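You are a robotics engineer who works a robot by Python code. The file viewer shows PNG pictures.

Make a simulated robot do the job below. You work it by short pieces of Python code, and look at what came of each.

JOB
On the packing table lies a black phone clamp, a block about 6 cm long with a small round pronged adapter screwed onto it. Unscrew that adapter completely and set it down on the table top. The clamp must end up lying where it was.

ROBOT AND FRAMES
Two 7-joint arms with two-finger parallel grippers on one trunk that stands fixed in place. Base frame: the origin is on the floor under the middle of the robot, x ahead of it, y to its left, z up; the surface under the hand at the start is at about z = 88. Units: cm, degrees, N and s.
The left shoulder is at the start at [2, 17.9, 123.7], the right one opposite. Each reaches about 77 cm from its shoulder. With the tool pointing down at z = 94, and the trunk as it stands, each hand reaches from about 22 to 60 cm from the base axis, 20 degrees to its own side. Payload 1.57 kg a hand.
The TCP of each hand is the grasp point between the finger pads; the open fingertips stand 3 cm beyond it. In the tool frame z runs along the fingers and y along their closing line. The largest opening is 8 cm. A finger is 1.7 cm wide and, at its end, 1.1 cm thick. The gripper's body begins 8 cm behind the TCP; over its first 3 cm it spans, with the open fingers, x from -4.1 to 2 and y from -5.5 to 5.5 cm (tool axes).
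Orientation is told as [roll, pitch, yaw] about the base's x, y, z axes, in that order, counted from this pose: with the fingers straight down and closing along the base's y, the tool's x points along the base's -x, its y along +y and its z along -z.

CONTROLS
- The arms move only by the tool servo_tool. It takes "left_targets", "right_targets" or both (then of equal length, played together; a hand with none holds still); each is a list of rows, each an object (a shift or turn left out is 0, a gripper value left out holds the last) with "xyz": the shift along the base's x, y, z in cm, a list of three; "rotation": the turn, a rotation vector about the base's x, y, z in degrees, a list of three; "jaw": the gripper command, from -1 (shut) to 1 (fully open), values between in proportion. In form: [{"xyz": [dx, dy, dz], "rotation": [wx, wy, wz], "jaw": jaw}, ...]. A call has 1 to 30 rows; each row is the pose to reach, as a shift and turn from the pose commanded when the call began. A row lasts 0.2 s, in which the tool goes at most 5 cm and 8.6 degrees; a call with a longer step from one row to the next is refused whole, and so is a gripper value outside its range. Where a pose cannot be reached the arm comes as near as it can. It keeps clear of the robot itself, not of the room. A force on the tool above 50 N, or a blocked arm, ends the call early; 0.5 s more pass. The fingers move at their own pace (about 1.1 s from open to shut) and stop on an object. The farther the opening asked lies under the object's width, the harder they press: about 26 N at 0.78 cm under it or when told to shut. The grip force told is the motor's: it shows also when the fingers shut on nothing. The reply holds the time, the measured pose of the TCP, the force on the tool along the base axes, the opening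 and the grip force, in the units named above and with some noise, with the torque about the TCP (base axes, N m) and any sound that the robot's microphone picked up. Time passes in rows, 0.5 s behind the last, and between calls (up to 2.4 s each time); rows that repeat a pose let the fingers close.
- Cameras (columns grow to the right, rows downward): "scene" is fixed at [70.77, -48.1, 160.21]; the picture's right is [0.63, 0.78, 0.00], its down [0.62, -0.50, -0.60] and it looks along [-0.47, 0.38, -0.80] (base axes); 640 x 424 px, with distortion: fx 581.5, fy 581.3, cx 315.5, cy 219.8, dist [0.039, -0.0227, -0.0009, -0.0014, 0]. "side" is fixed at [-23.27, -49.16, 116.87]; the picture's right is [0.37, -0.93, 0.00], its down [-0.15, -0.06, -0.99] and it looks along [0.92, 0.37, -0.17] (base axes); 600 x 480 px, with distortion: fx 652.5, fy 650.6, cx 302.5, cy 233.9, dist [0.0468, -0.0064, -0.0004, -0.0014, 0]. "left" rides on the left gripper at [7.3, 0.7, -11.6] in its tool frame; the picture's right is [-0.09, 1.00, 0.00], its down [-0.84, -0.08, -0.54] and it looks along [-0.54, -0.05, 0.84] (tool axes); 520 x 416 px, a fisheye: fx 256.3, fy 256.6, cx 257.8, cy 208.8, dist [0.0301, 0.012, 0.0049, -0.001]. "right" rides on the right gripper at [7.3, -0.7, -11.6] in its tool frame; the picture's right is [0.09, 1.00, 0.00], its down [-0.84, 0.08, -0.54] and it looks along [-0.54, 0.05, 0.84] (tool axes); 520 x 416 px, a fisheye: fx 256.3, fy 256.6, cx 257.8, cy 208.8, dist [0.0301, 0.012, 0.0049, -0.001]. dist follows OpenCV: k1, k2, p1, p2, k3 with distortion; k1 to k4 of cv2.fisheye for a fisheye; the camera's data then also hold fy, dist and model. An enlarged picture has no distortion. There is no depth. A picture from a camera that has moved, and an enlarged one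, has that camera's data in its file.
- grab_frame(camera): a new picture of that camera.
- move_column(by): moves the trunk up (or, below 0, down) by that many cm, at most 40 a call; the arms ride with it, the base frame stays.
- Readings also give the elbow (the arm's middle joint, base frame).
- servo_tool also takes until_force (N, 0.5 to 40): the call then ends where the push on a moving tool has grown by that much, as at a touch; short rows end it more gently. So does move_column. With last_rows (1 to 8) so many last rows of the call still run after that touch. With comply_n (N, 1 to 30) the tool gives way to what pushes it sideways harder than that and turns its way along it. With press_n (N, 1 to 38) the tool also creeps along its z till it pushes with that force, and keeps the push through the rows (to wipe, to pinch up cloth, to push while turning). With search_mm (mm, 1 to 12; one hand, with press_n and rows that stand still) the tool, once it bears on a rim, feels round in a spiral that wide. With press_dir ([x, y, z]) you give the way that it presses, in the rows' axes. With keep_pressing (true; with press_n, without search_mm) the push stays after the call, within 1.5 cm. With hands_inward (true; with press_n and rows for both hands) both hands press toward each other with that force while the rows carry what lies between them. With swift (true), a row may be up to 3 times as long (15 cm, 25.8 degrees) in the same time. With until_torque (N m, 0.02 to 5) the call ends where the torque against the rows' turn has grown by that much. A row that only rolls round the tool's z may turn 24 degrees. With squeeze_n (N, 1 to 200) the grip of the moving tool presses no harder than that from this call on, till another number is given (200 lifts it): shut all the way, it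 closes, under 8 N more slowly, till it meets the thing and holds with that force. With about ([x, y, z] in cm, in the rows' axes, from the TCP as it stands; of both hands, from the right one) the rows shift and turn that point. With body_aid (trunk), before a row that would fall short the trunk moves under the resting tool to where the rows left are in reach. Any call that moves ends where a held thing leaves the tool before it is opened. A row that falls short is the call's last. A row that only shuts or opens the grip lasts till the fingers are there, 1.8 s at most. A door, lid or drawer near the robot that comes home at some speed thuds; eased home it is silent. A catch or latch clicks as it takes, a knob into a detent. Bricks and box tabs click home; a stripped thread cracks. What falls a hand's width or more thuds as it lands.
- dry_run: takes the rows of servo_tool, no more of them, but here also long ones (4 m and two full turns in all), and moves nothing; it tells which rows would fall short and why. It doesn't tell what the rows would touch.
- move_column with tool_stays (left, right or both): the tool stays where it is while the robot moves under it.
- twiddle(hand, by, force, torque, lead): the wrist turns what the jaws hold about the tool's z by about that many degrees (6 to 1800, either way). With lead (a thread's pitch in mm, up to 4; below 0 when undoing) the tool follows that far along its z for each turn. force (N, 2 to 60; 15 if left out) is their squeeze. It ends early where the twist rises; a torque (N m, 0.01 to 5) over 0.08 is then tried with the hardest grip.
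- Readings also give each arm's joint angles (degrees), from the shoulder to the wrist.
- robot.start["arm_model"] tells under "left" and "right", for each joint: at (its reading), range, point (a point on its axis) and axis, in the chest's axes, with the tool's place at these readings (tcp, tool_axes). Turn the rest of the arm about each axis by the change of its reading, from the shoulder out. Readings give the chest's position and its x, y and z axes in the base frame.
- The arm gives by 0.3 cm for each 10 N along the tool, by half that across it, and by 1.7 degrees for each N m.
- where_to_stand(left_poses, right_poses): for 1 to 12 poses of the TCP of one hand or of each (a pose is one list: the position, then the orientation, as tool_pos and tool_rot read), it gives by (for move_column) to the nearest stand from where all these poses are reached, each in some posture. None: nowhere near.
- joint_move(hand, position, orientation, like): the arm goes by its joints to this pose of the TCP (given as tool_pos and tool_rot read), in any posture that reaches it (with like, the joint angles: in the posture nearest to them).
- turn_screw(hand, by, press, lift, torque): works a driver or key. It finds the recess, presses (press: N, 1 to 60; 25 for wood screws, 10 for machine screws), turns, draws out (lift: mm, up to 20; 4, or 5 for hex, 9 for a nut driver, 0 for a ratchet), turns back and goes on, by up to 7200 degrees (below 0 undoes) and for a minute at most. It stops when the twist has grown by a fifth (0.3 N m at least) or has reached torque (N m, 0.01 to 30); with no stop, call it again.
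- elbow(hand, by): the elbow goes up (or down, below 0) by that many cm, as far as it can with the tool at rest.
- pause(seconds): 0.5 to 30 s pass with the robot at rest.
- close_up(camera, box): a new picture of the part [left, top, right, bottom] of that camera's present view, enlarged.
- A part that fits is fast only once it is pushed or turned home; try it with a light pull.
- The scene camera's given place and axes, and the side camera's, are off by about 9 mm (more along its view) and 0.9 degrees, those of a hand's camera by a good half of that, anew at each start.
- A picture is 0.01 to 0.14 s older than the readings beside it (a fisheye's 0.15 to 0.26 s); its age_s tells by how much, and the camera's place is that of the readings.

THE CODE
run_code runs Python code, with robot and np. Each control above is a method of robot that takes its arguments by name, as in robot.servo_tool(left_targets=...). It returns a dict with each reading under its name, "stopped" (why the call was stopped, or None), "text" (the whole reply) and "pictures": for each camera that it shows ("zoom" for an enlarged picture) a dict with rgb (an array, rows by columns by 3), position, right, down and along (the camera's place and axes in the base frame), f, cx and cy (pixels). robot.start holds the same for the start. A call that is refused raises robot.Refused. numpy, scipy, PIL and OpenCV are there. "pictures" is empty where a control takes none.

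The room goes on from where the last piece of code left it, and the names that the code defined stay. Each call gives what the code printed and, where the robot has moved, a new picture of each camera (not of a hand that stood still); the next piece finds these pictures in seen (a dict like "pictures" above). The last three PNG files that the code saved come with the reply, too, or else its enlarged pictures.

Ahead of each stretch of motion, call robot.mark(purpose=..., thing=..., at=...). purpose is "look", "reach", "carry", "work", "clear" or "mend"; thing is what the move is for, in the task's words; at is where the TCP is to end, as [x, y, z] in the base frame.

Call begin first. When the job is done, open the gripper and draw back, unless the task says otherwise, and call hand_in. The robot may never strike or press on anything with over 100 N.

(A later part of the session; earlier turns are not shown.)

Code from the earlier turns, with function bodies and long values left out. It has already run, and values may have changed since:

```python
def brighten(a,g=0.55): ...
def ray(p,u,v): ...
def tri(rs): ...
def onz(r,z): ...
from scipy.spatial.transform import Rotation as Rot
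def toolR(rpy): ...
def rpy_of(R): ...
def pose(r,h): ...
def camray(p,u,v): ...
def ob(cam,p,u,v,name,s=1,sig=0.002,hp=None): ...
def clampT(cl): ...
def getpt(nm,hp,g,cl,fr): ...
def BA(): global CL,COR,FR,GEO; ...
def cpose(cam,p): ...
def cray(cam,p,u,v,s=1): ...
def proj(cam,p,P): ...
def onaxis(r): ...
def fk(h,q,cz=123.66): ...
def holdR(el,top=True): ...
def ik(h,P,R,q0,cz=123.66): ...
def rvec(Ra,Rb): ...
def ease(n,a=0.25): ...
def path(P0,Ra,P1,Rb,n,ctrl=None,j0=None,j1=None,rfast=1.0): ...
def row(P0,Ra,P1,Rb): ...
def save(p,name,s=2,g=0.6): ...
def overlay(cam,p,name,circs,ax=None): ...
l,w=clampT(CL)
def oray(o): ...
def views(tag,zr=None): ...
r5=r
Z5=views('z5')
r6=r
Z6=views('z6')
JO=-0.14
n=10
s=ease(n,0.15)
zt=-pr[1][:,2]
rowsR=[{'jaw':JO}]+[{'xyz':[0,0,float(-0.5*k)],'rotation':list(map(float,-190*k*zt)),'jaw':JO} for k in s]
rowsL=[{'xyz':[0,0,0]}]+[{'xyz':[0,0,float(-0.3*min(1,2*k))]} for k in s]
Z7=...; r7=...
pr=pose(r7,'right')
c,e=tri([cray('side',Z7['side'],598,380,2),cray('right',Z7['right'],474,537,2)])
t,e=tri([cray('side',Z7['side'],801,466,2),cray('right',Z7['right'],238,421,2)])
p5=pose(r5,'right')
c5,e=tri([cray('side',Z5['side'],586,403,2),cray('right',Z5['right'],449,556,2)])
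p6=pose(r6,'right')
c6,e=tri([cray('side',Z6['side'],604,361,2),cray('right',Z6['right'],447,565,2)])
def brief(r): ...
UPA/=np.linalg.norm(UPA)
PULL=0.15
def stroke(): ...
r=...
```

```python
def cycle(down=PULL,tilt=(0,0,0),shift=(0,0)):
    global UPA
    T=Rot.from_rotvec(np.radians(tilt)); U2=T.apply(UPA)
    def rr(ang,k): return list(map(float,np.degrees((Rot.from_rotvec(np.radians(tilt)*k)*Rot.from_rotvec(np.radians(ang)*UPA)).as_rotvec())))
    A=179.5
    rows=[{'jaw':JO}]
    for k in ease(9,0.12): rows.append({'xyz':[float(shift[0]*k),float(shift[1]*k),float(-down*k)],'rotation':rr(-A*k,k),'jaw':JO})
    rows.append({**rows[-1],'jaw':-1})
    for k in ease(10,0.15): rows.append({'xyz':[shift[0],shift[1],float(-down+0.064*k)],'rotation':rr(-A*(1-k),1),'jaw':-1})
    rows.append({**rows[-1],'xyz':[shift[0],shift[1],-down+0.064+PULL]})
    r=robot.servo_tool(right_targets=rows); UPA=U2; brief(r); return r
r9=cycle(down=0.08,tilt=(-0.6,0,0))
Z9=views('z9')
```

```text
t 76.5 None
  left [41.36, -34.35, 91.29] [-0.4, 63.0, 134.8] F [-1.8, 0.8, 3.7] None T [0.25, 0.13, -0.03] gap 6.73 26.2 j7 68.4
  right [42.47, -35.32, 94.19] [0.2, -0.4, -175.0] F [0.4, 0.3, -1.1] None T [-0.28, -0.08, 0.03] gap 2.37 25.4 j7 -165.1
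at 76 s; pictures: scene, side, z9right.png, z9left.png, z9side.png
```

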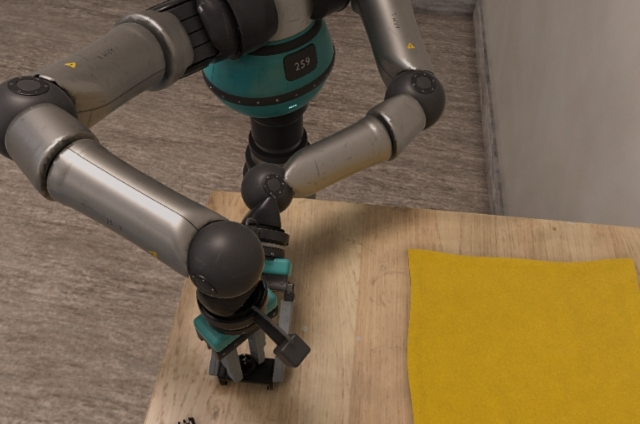

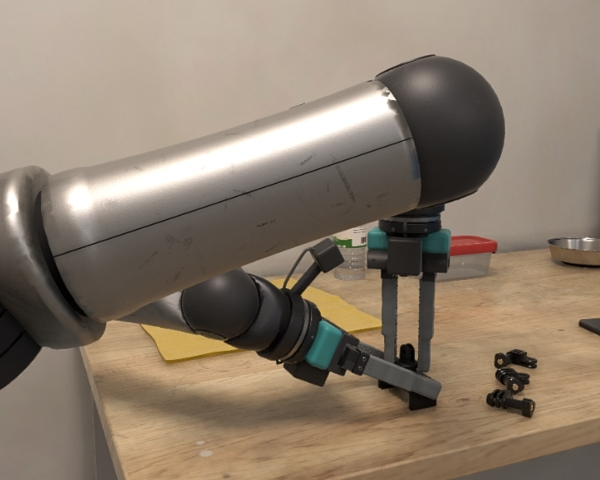

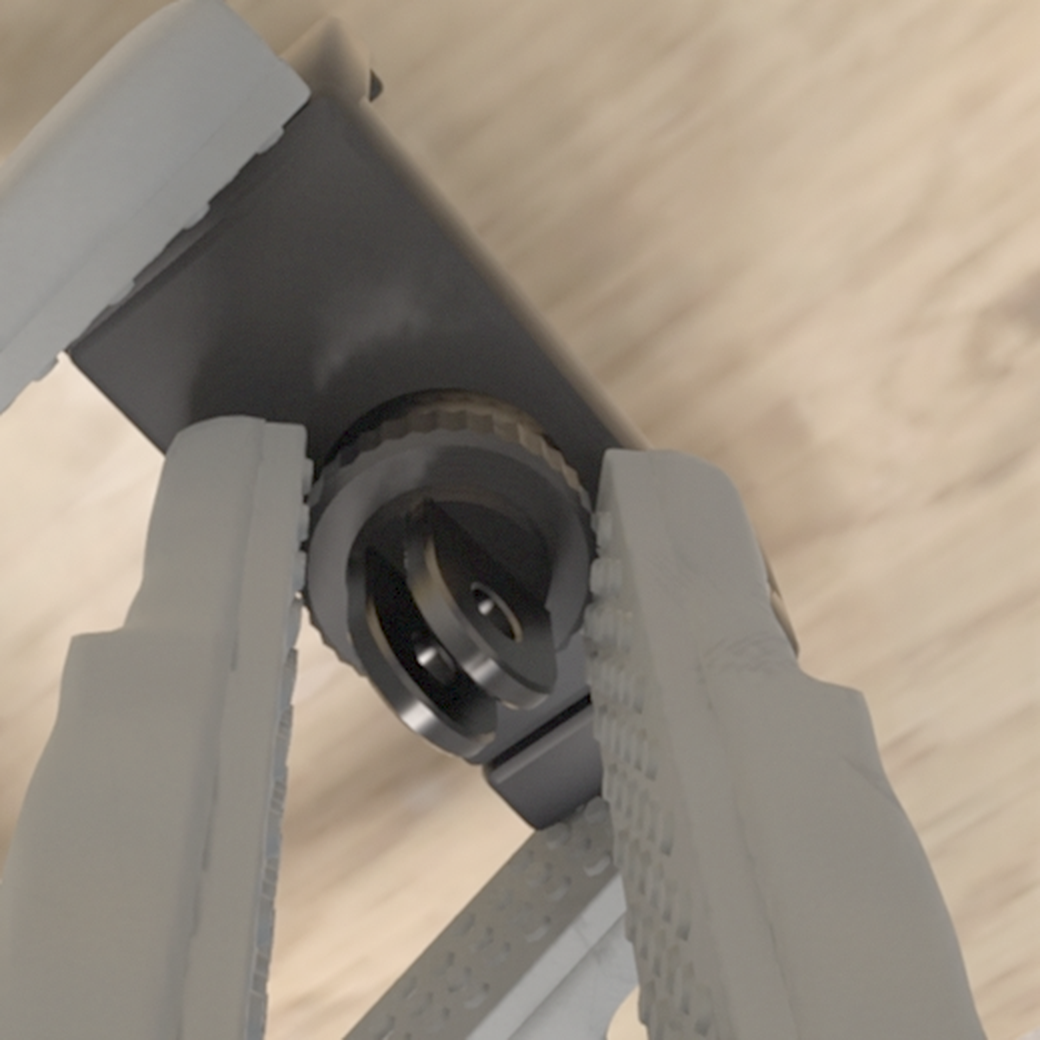

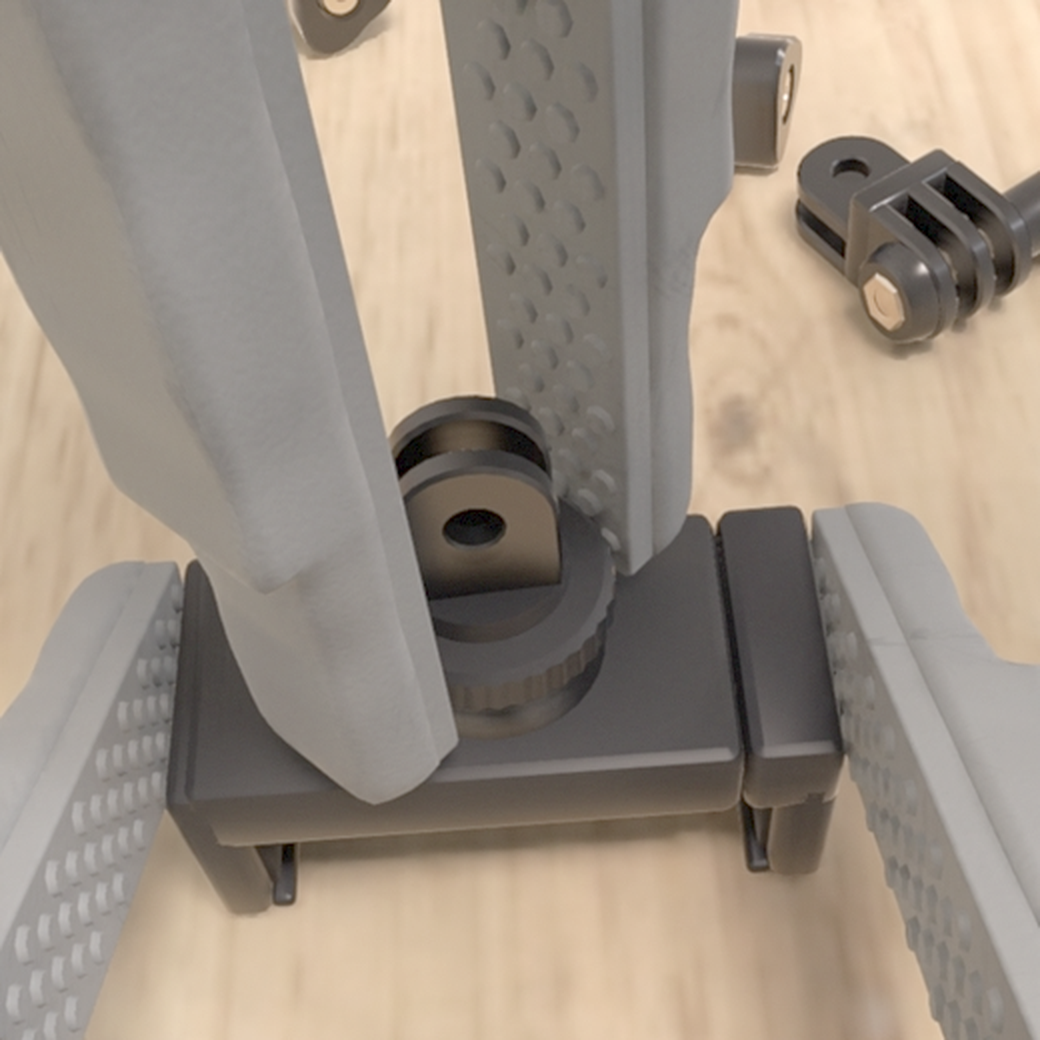

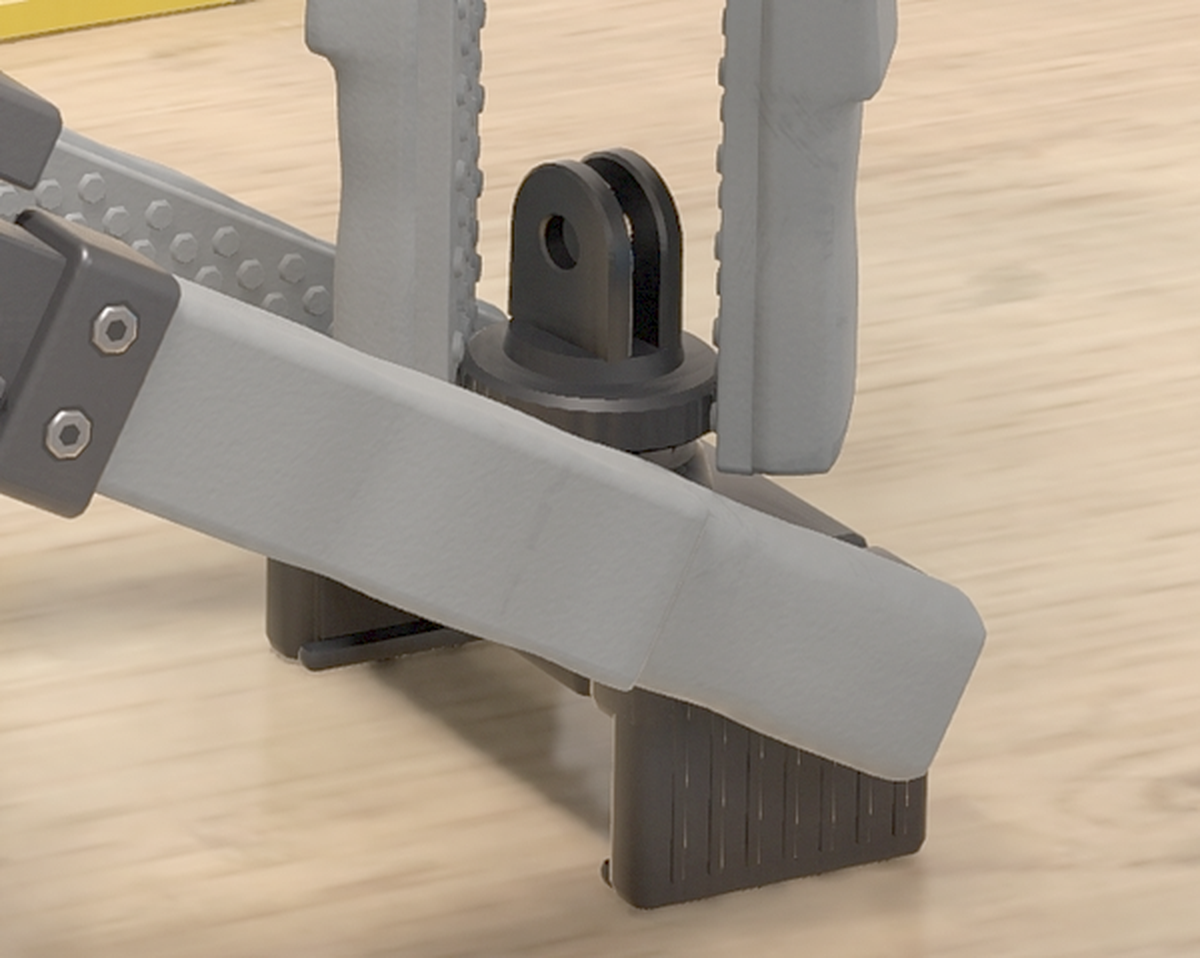

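```python
def cycle(down=PULL,tilt=(0,0,0),shift=(0,0)):
    global UPA
    T=Rot.from_rotvec(np.radians(tilt)); U2=T.apply(UPA)
    def rr(ang,k): return list(map(float,np.degrees((Rot.from_rotvec(np.radians(tilt)*k)*Rot.from_rotvec(np.radians(ang)*UPA)).as_rotvec())))
    A=179.5
    rows=[{'jaw':JO}]
    for k in ease(9,0.12): rows.append({'xyz':[float(shift[0]*k),float(shift[1]*k),float(-down*k)],'rotation':rr(-A*k,k),'jaw':JO})
    rows.append({**rows[-1],'jaw':-1})
    for k in ease(10,0.15): rows.append({'xyz':[shift[0],shift[1],float(-down+0.064*k)],'rotation':rr(-A*(1-k),1),'jaw':-1})
    rows.append({**rows[-1],'xyz':[shift[0],shift[1],-down+0.064+PULL]})
    r=robot.servo_tool(right_targets=rows,squeeze_n=15); UPA=U2; brief(r); return r
PULL=0.22
r10=cycle(down=0.17,tilt=(-0.3,0,0))
def views2(tag):
    D={};ims=[]
    for cam,box in [('left',[180,90,340,250]),('side',[365,330,450,415])]:
        p=robot.close_up(camera=cam,box=box)['pictures']['zoom']; D[cam]=p; save(p,f'{tag}{cam}.png',g=0.55)
    return D
Z10=views2('z10')
```

```text
t 82.6 None
  left [41.4, -34.33, 91.29] [-0.2, 63.4, 135.0] F [-0.1, 0.8, 3.5] None T [0.1, -0.06, 0.05] gap 6.73 25.8 j7 68.7
  right [42.47, -35.3, 94.42] [0.3, -0.5, -175.4] F [0.3, 0.7, 0.4] None T [-0.01, 0.0, -0.04] gap 2.39 15.2 j7 -164.8
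at 83 s; pictures: scene, side, z10left.png, z10side.png
```

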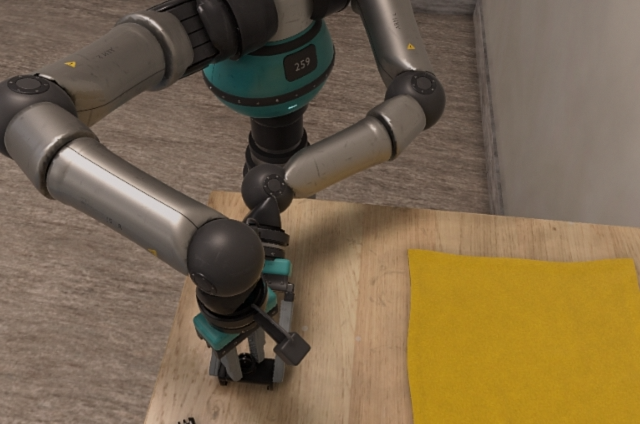

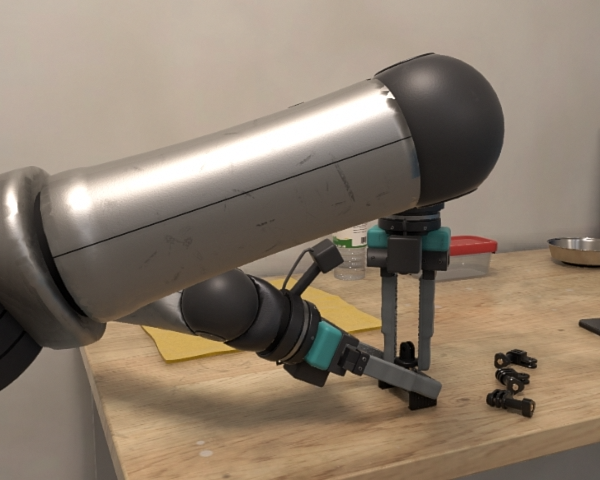

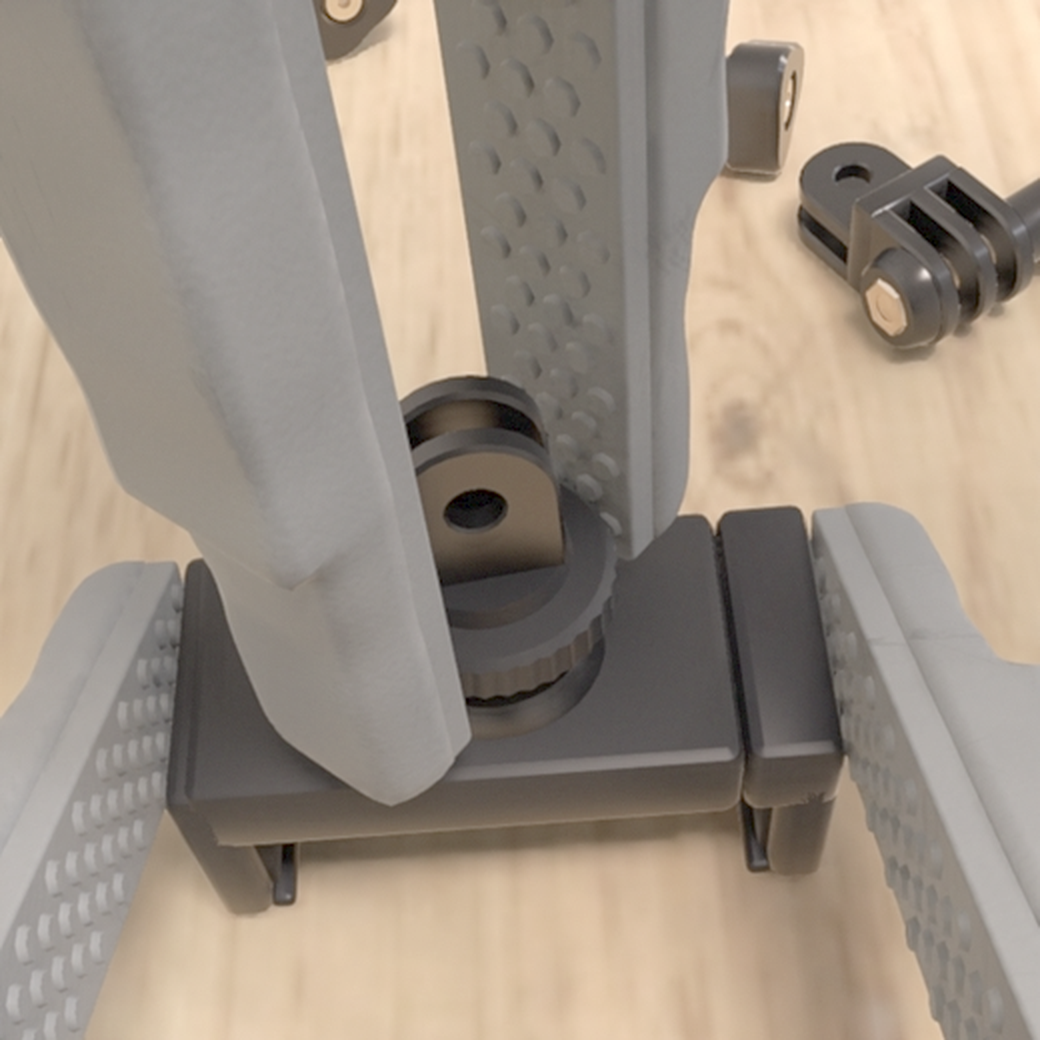

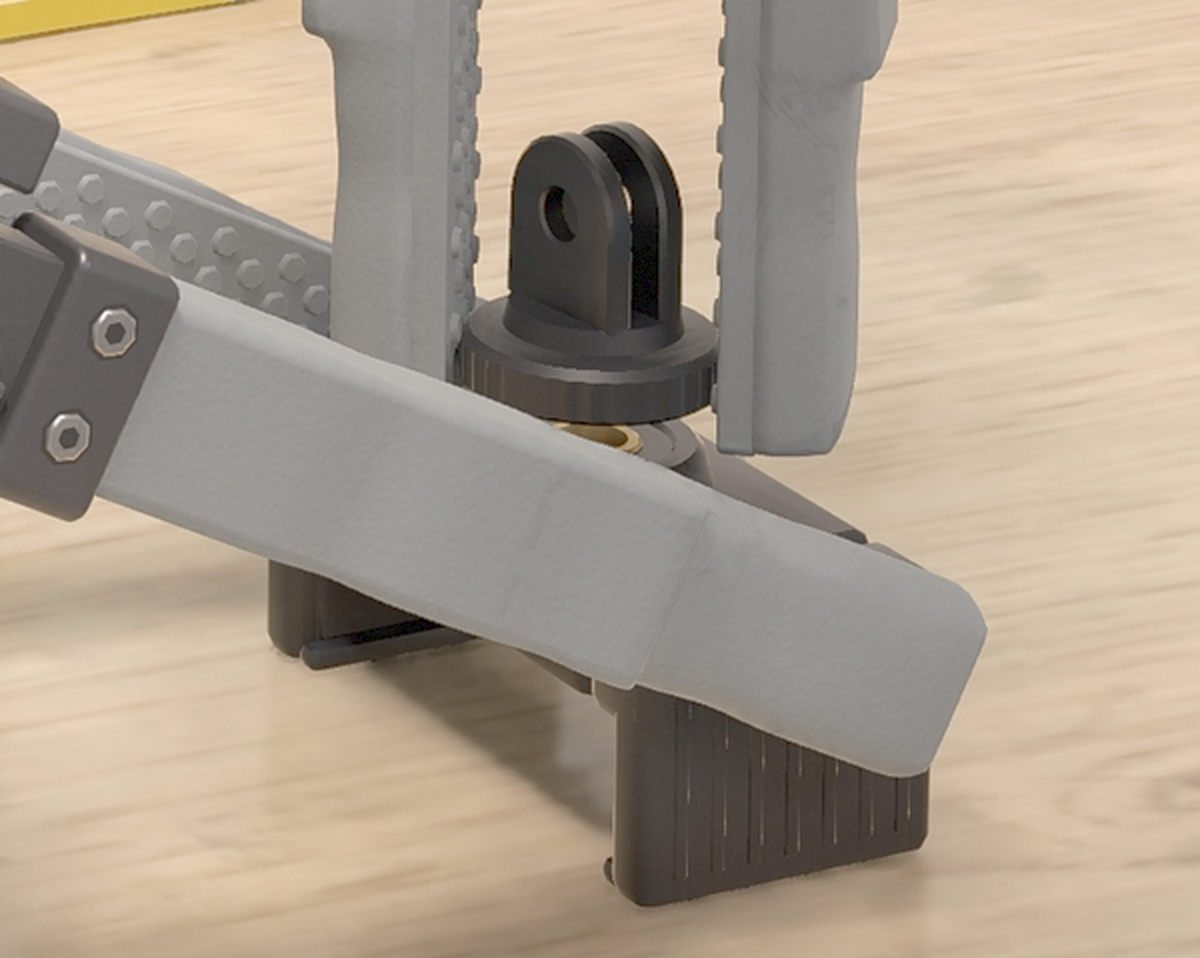

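```python
pr=pose(r10,'right')
P0=pr[0];P3=np.array([52,-36,92.3]);P1=P0+[0,0,5];P2=P3+[0,0,6]
rows=[{'xyz':list(map(float,(1-s)**3*P0+3*s*(1-s)**2*P1+3*s*s*(1-s)*P2+s**3*P3-P0)),'rotation':[0,0,0]} for s in ease(14,0.35)]
d=robot.dry_run(right_targets=rows)['text'];print(d)
if d.startswith('every'):
    robot.mark(purpose='carry',thing='pronged adapter',at=[52,-36,91.15])
    r=robot.servo_tool(right_targets=rows,until_force=6);brief(r);r11=r
    Z11={}
    for cam,box in [('left',[140,40,340,240]),('side',[355,320,455,420]),('right',[205,115,335,245])]:
        p=robot.close_up(camera=cam,box=box)['pictures']['zoom']; Z11[cam]=p; save(p,f'z11{cam}.png',g=0.55)
```

```text
right hand would fall short: row 8, 9, 10, 11, 12, 13, 14 (row 8: joint 1, 7 at its end (1 is at the shoulder); short by 0.7 cm and 0.0 degrees; another posture of the arm reaches the last pose; with body_aid the robot looks for a place from which the rows are in reach)
at 83 s; pictures: scene, side
```

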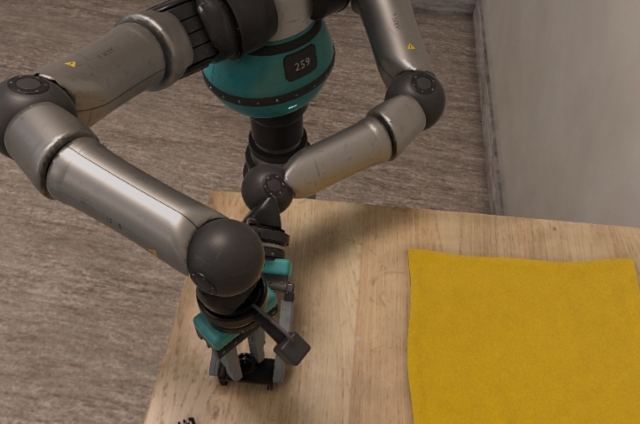

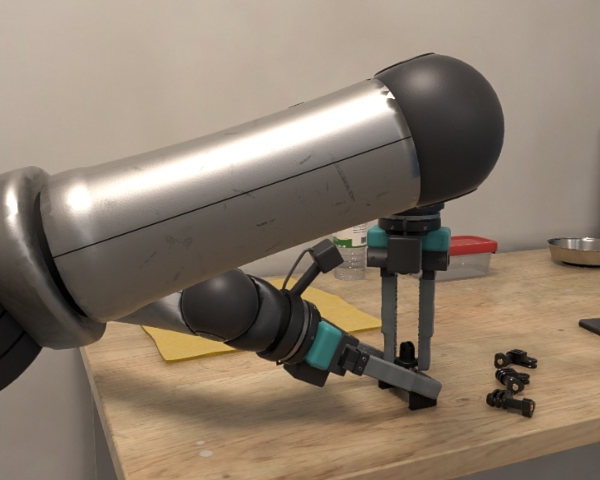

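```python
P3=np.array([51,-36,92.3]);P2=P3+[0,0,6]
rv=rvec(pr[1],toolR([0,0,155]))
rows=[{'xyz':list(map(float,(1-s)**3*P0+3*s*(1-s)**2*P1+3*s*s*(1-s)*P2+s**3*P3-P0)),'rotation':list(map(float,rv*np.clip((s-0.08)/0.85,0,1)))} for s in ease(14,0.35)]
d=robot.dry_run(right_targets=rows+[{**rows[-1],'xyz':list(map(float,P3-P0-[0,0,1.5]))}])['text'];print(d)
if d.startswith('every'):
    robot.mark(purpose='carry',thing='pronged adapter',at=[51,-36,91.15])
    r=robot.servo_tool(right_targets=rows,until_force=6);brief(r);r11=r
    Z11={}
    for cam,box in [('left',[140,40,340,240]),('side',[355,320,455,420]),('right',[205,115,335,245])]:
        p=robot.close_up(camera=cam,box=box)['pictures']['zoom']; Z11[cam]=p; save(p,f'z11{cam}.png',g=0.55)
```

```text
every row is in reach
t 85.1 stopped in row 6 (right hand): the held thing left the tool; the commanded pose is now the measured one
  left [41.39, -34.33, 91.29] [-0.1, 63.4, 135.0] F [-0.2, -0.4, 0.8] None T [0.04, -0.02, -0.03] gap 6.73 26.3 j7 68.7
  right [44.49, -35.42, 97.18] [0.3, -0.5, 176.9] F [-0.8, -0.1, 0.1] None T [0.0, -0.01, 0.03] gap 0.01 0.1 j7 -161.0
at 85 s; pictures: scene, right, side, z11left.png, z11side.png, z11right.png
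```

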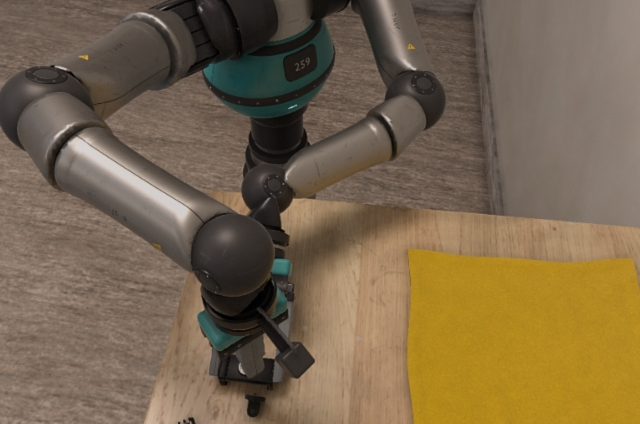

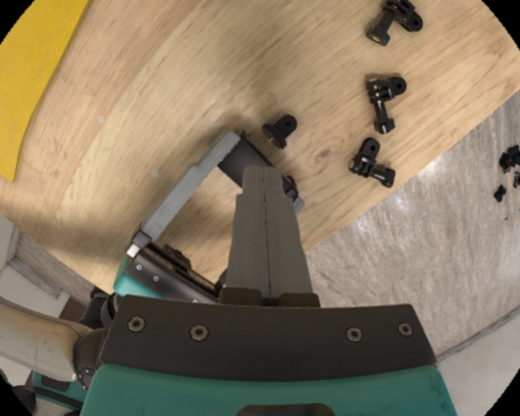

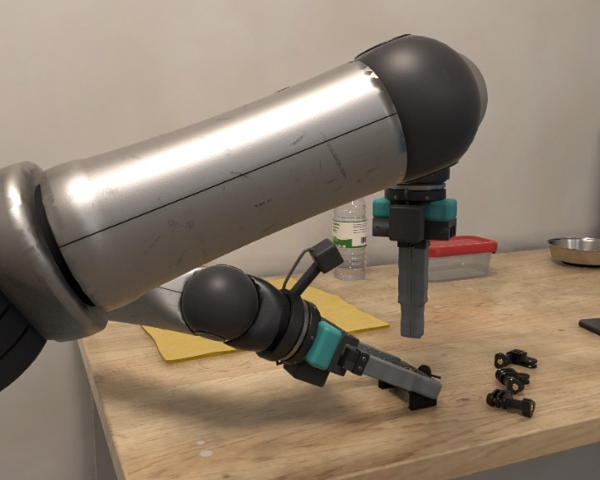

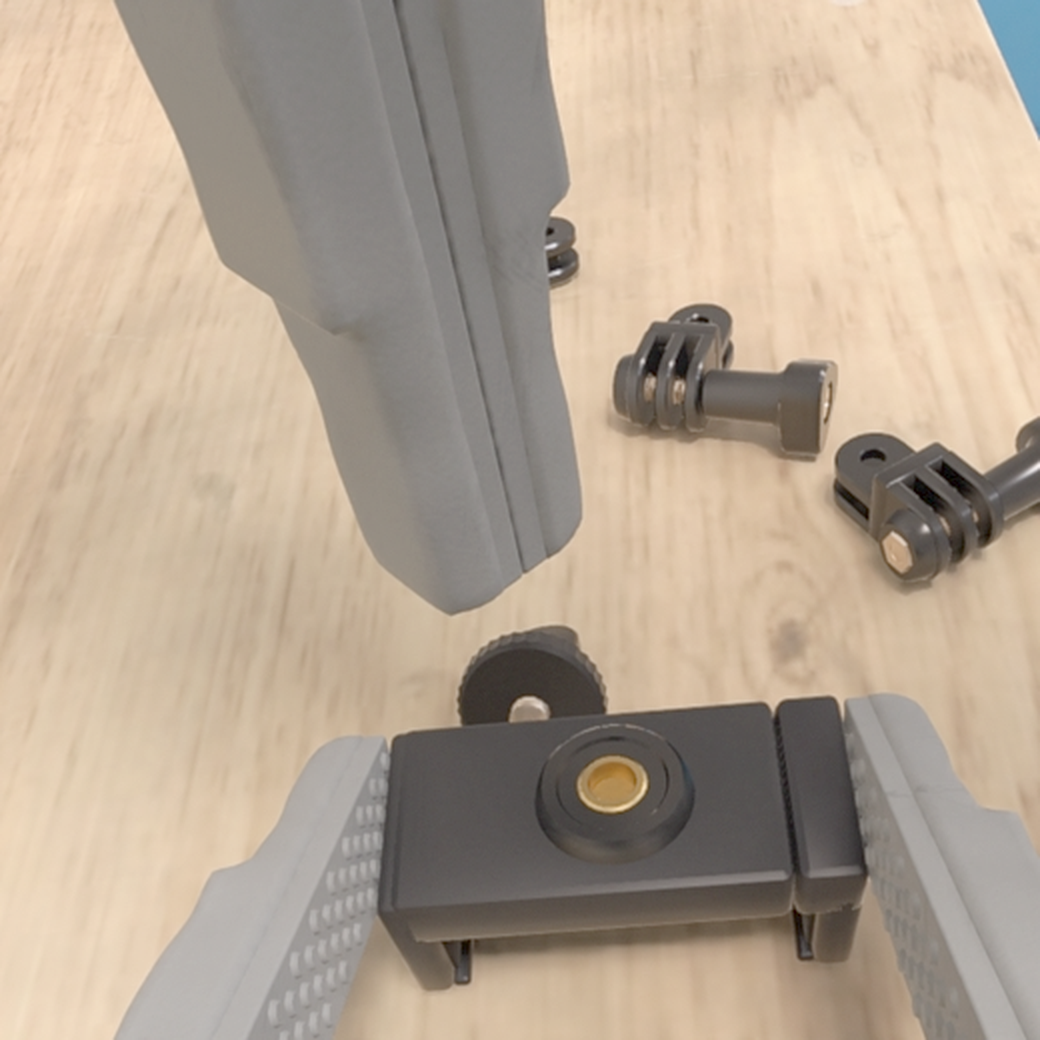

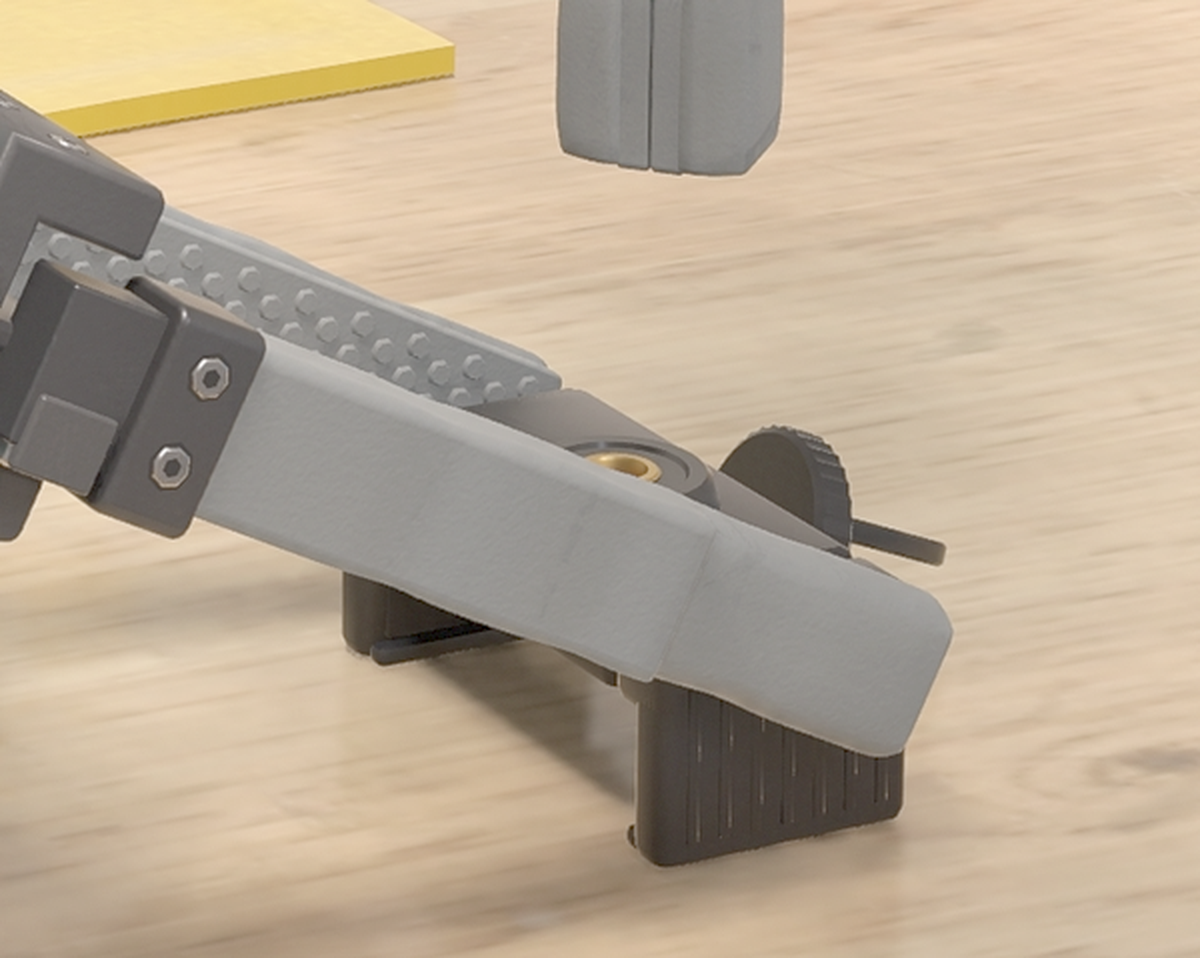

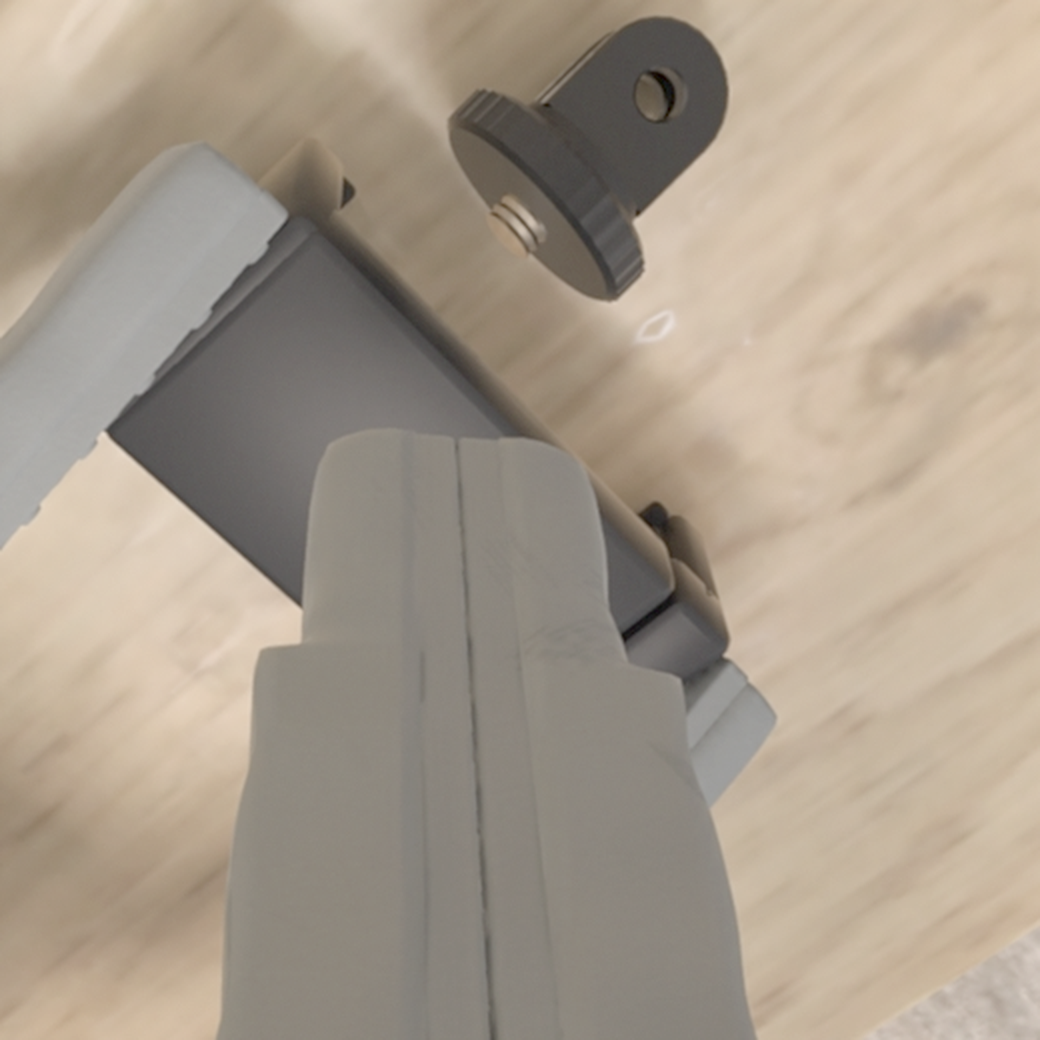

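```python
print(r11['text'])
Z12={}
for cam,box in [('scene',[205,354,305,424]),('side',[385,340,465,420]),('right',[240,92,320,172])]:
    p=robot.close_up(camera=cam,box=box)['pictures']['zoom']; Z12[cam]=p; save(p,f'z12{cam}.png',g=0.55)
```

```text
t: 85.1
left_tool_pos: [41.39, -34.33, 91.29]
left_tool_rot: [-0.1, 63.4, 135.0]
left_force: [-0.2, -0.4, 0.8]
left_ft_torque: [0.04, -0.02, -0.03]
left_finger_gap: 6.73
left_grip_force: 26.3
left_joint angles: [75.8, -18.4, -90.4, 77.1, -160.5, 55.9, 68.7]
left_elbow: [28.03, 5.73, 101.08]
right_tool_pos: [44.49, -35.42, 97.18]
right_tool_rot: [0.3, -0.5, 176.9]
right_force: [-0.8, -0.1, 0.1]
right_ft_torque: [0.0, -0.01, 0.03]
right_finger_gap: 0.01
right_grip_force: 0.1
right_joint angles: [-52.2, 126.0, 51.5, 77.6, 111.8, -89.1, -161.0]
right_elbow: [17.85, -40.31, 117.84]
right joints allow a turn about the tool's z of: [350.0, -10.0]
trunk travel left (down, up): [-12.9, 44.1]
chest position: [-0.02, 0.02, 107.53]
chest axes: [[1.0, 0.0, 0.0001], [0.0, 1.0, 0.0], [-0.0001, 0.0, 1.0]]
stopped in row 6 (right hand): the held thing left the tool; the commanded pose is now the measured one
at 85 s; pictures: z12scene.png, z12side.png, z12right.png
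```

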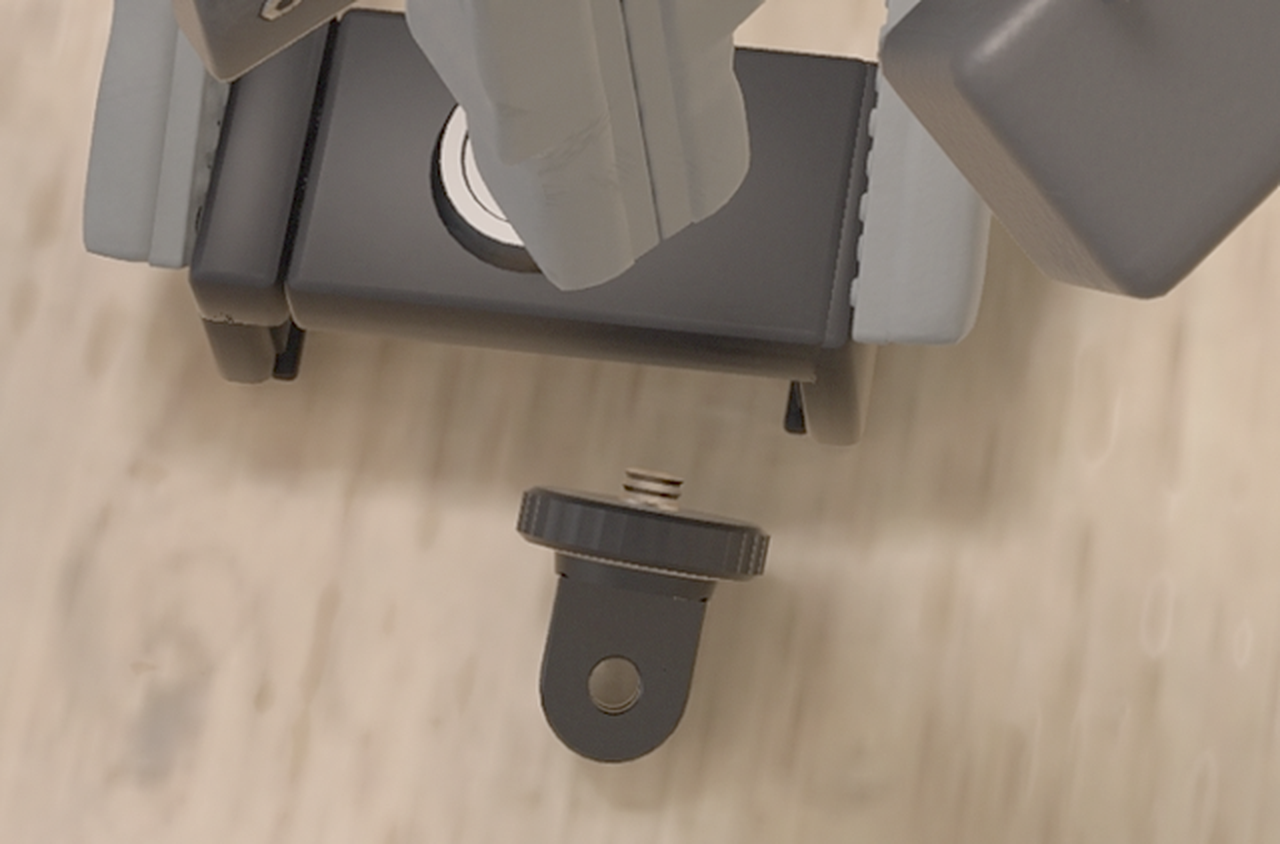

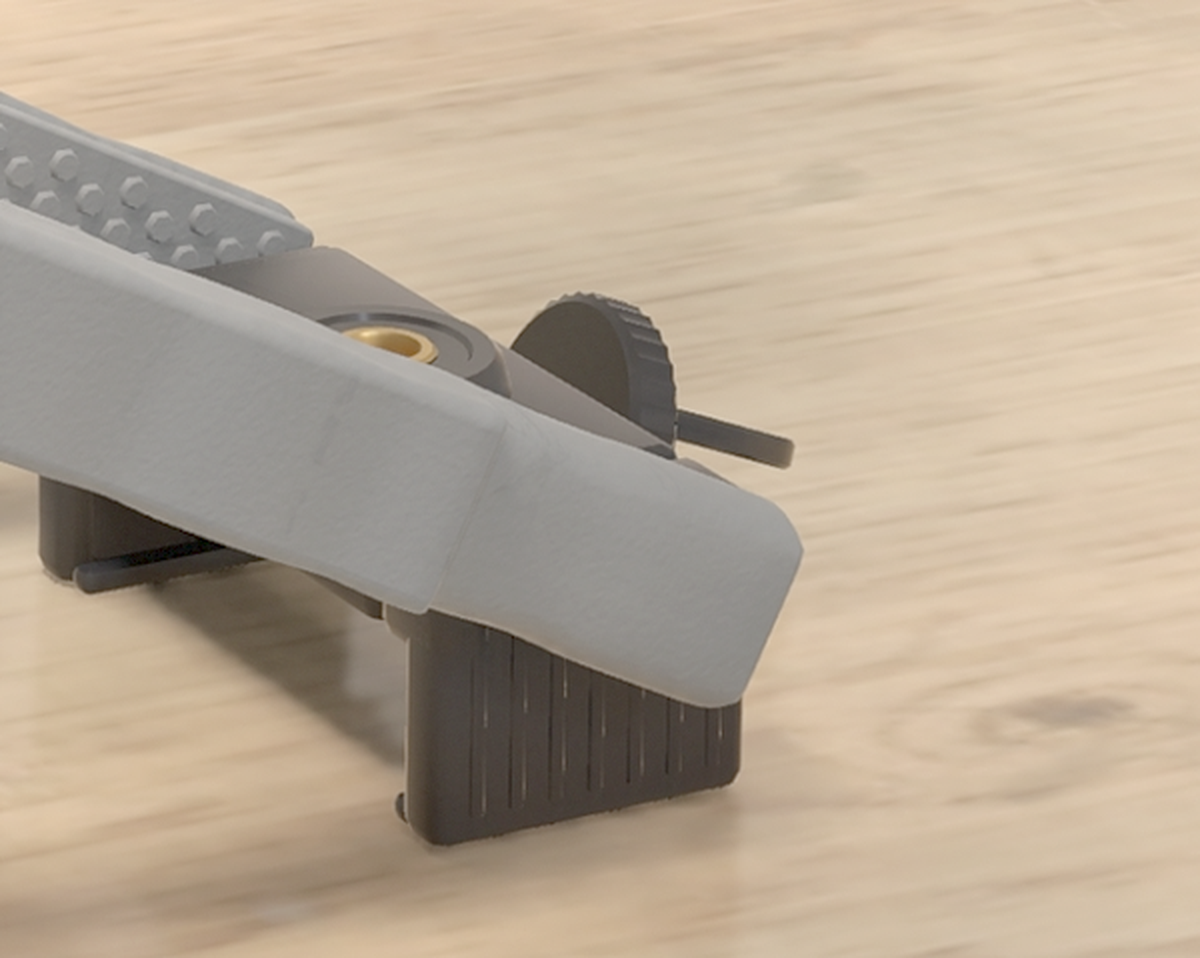

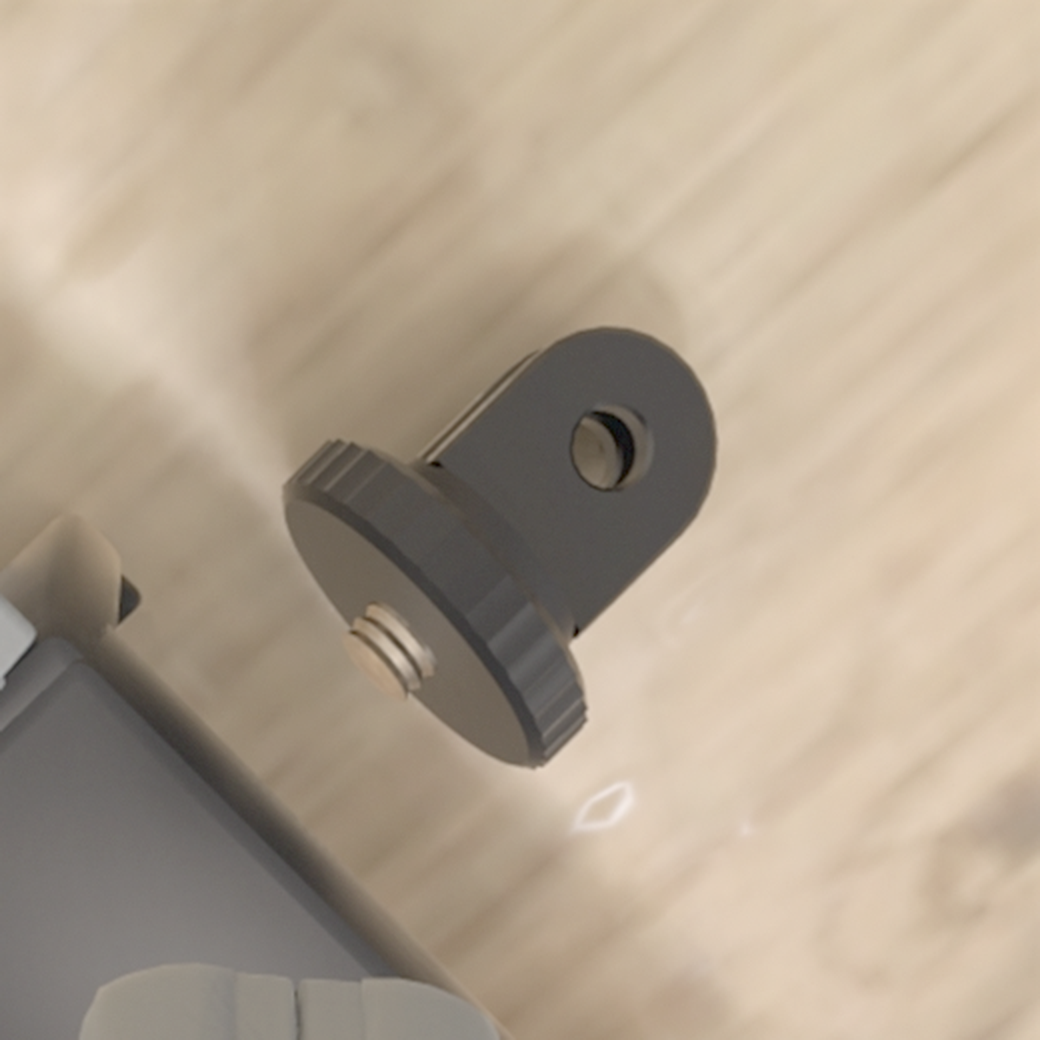

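```python
H,e=tri([cray('scene',Z12['scene'],614,685,2),cray('right',Z12['right'],611,447,2)]);print(H,e)
Sd,e=tri([cray('scene',Z12['scene'],654,473,2),cray('right',Z12['right'],377,664,2),cray('left',Z11['left'],529,716,2)]);print(Sd,e)
for z in (89.1,89.25): print(onz(cray('scene',Z12['scene'],614,685,2),z),onz(cray('right',Z12['right'],611,447,2),z))
for cam,a,b in [('scene',(562,574),(705,599)),('right',(577,633),(433,463))]:
    A=onz(cray(cam,Z12[cam],*a,2),89.5);B=onz(cray(cam,Z12[cam],*b,2),89.5);print(A,B,np.linalg.norm(B-A),np.degrees(np.arctan2(*(B-A)[1::-1])))
print(onz(cray('scene',Z12['scene'],606,762,2),88.95))
P=seen['right']
for uv in [(352,165),(370,140),(378,145),(392,180),(384,130)]: print(onz(cray('right',P,*uv),88.8))
```

```text
[ 46.85 -37.56  89.51] [0.02, 0.02]
[ 45.47 -36.06  89.82] [0.01, 0.06, 0.06]
[ 46.73 -37.5   89.1 ] [ 46.72 -37.62  89.1 ]
[ 46.78 -37.52  89.25] [ 46.76 -37.6   89.25]
[ 45.62 -37.32  89.5 ] [ 46.72 -36.35  89.5 ] 1.4665946952038251 41.406433812134736
[ 45.61 -37.46  89.5 ] [ 46.69 -36.42  89.5 ] 1.499333185119303 43.91907581333933
[ 47.26 -37.98  88.95]
[ 43.3  -43.74  88.8 ]
[ 45.79 -44.96  88.8 ]
[ 45.41 -45.85  88.8 ]
[ 42.04 -48.34  88.8 ]
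[ 46.84 -46.11  88.8 ]
at 85 s; pictures: none, as the robot has not moved
```

```python
pr=pose(r11,'right');pl=pose(r11,'left')
ad=np.array([np.cos(np.radians(-47.3)),np.sin(np.radians(-47.3))])
RC=onz(cray('scene',Z12['scene'],644,535,2),89.5)[:2];print(RC)
G2=np.r_[RC+ad*0.15+[0.03,-0.04],91.35];R2=toolR([0,0,132.7]);H2=G2+[0,0,3.0]
rowsR=path(*pr,H2,R2,13,ctrl=H2+[0,0,2.5],j1=-0.05)
endL=pl[0]+w*8+[0,0,8]
rowsL=[{'jaw':1}]*3+path(*pl,endL,pl[1],10,ctrl=pl[0]-pl[1][:,2]*4+[0,0,1],j1=1)
d=robot.dry_run(left_targets=rowsL,right_targets=rowsR)['text'];print(d,G2)
if d.startswith('every'):
    robot.mark(purpose='mend',thing='pronged adapter',at=[float(x) for x in G2])
    r=robot.servo_tool(left_targets=rowsL,right_targets=rowsR);brief(r);r13=r
    Z13={}
    for cam,box in [('side',[365,325,465,425]),('right',[205,105,335,235])]:
        p=robot.close_up(camera=cam,box=box)['pictures']['zoom']; Z13[cam]=p
        overlay(cam,p,f'z13{cam}.png',[(0.05,89.45,(255,0,0)),(1.25,89.45,(0,255,0))],r['right_tool_pos'][:2])
```

```text
[ 45.81 -36.45]
every row is in reach [ 45.942 -36.6    91.35 ]
t 88.0 None
  left [35.48, -28.62, 99.27] [-0.1, 63.4, 135.0] F [0.3, 0.3, 0.9] None T [-0.01, -0.03, -0.04] gap 8.0 0.1 j7 70.3
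  right [45.81, -36.77, 94.4] [0.0, 0.2, 132.9] F [0.2, 0.7, 0.6] None T [-0.01, -0.03, -0.04] gap 3.79 0.1 j7 -121.1
at 88 s; pictures: scene, right, left, side, z13side.png, z13right.png
```

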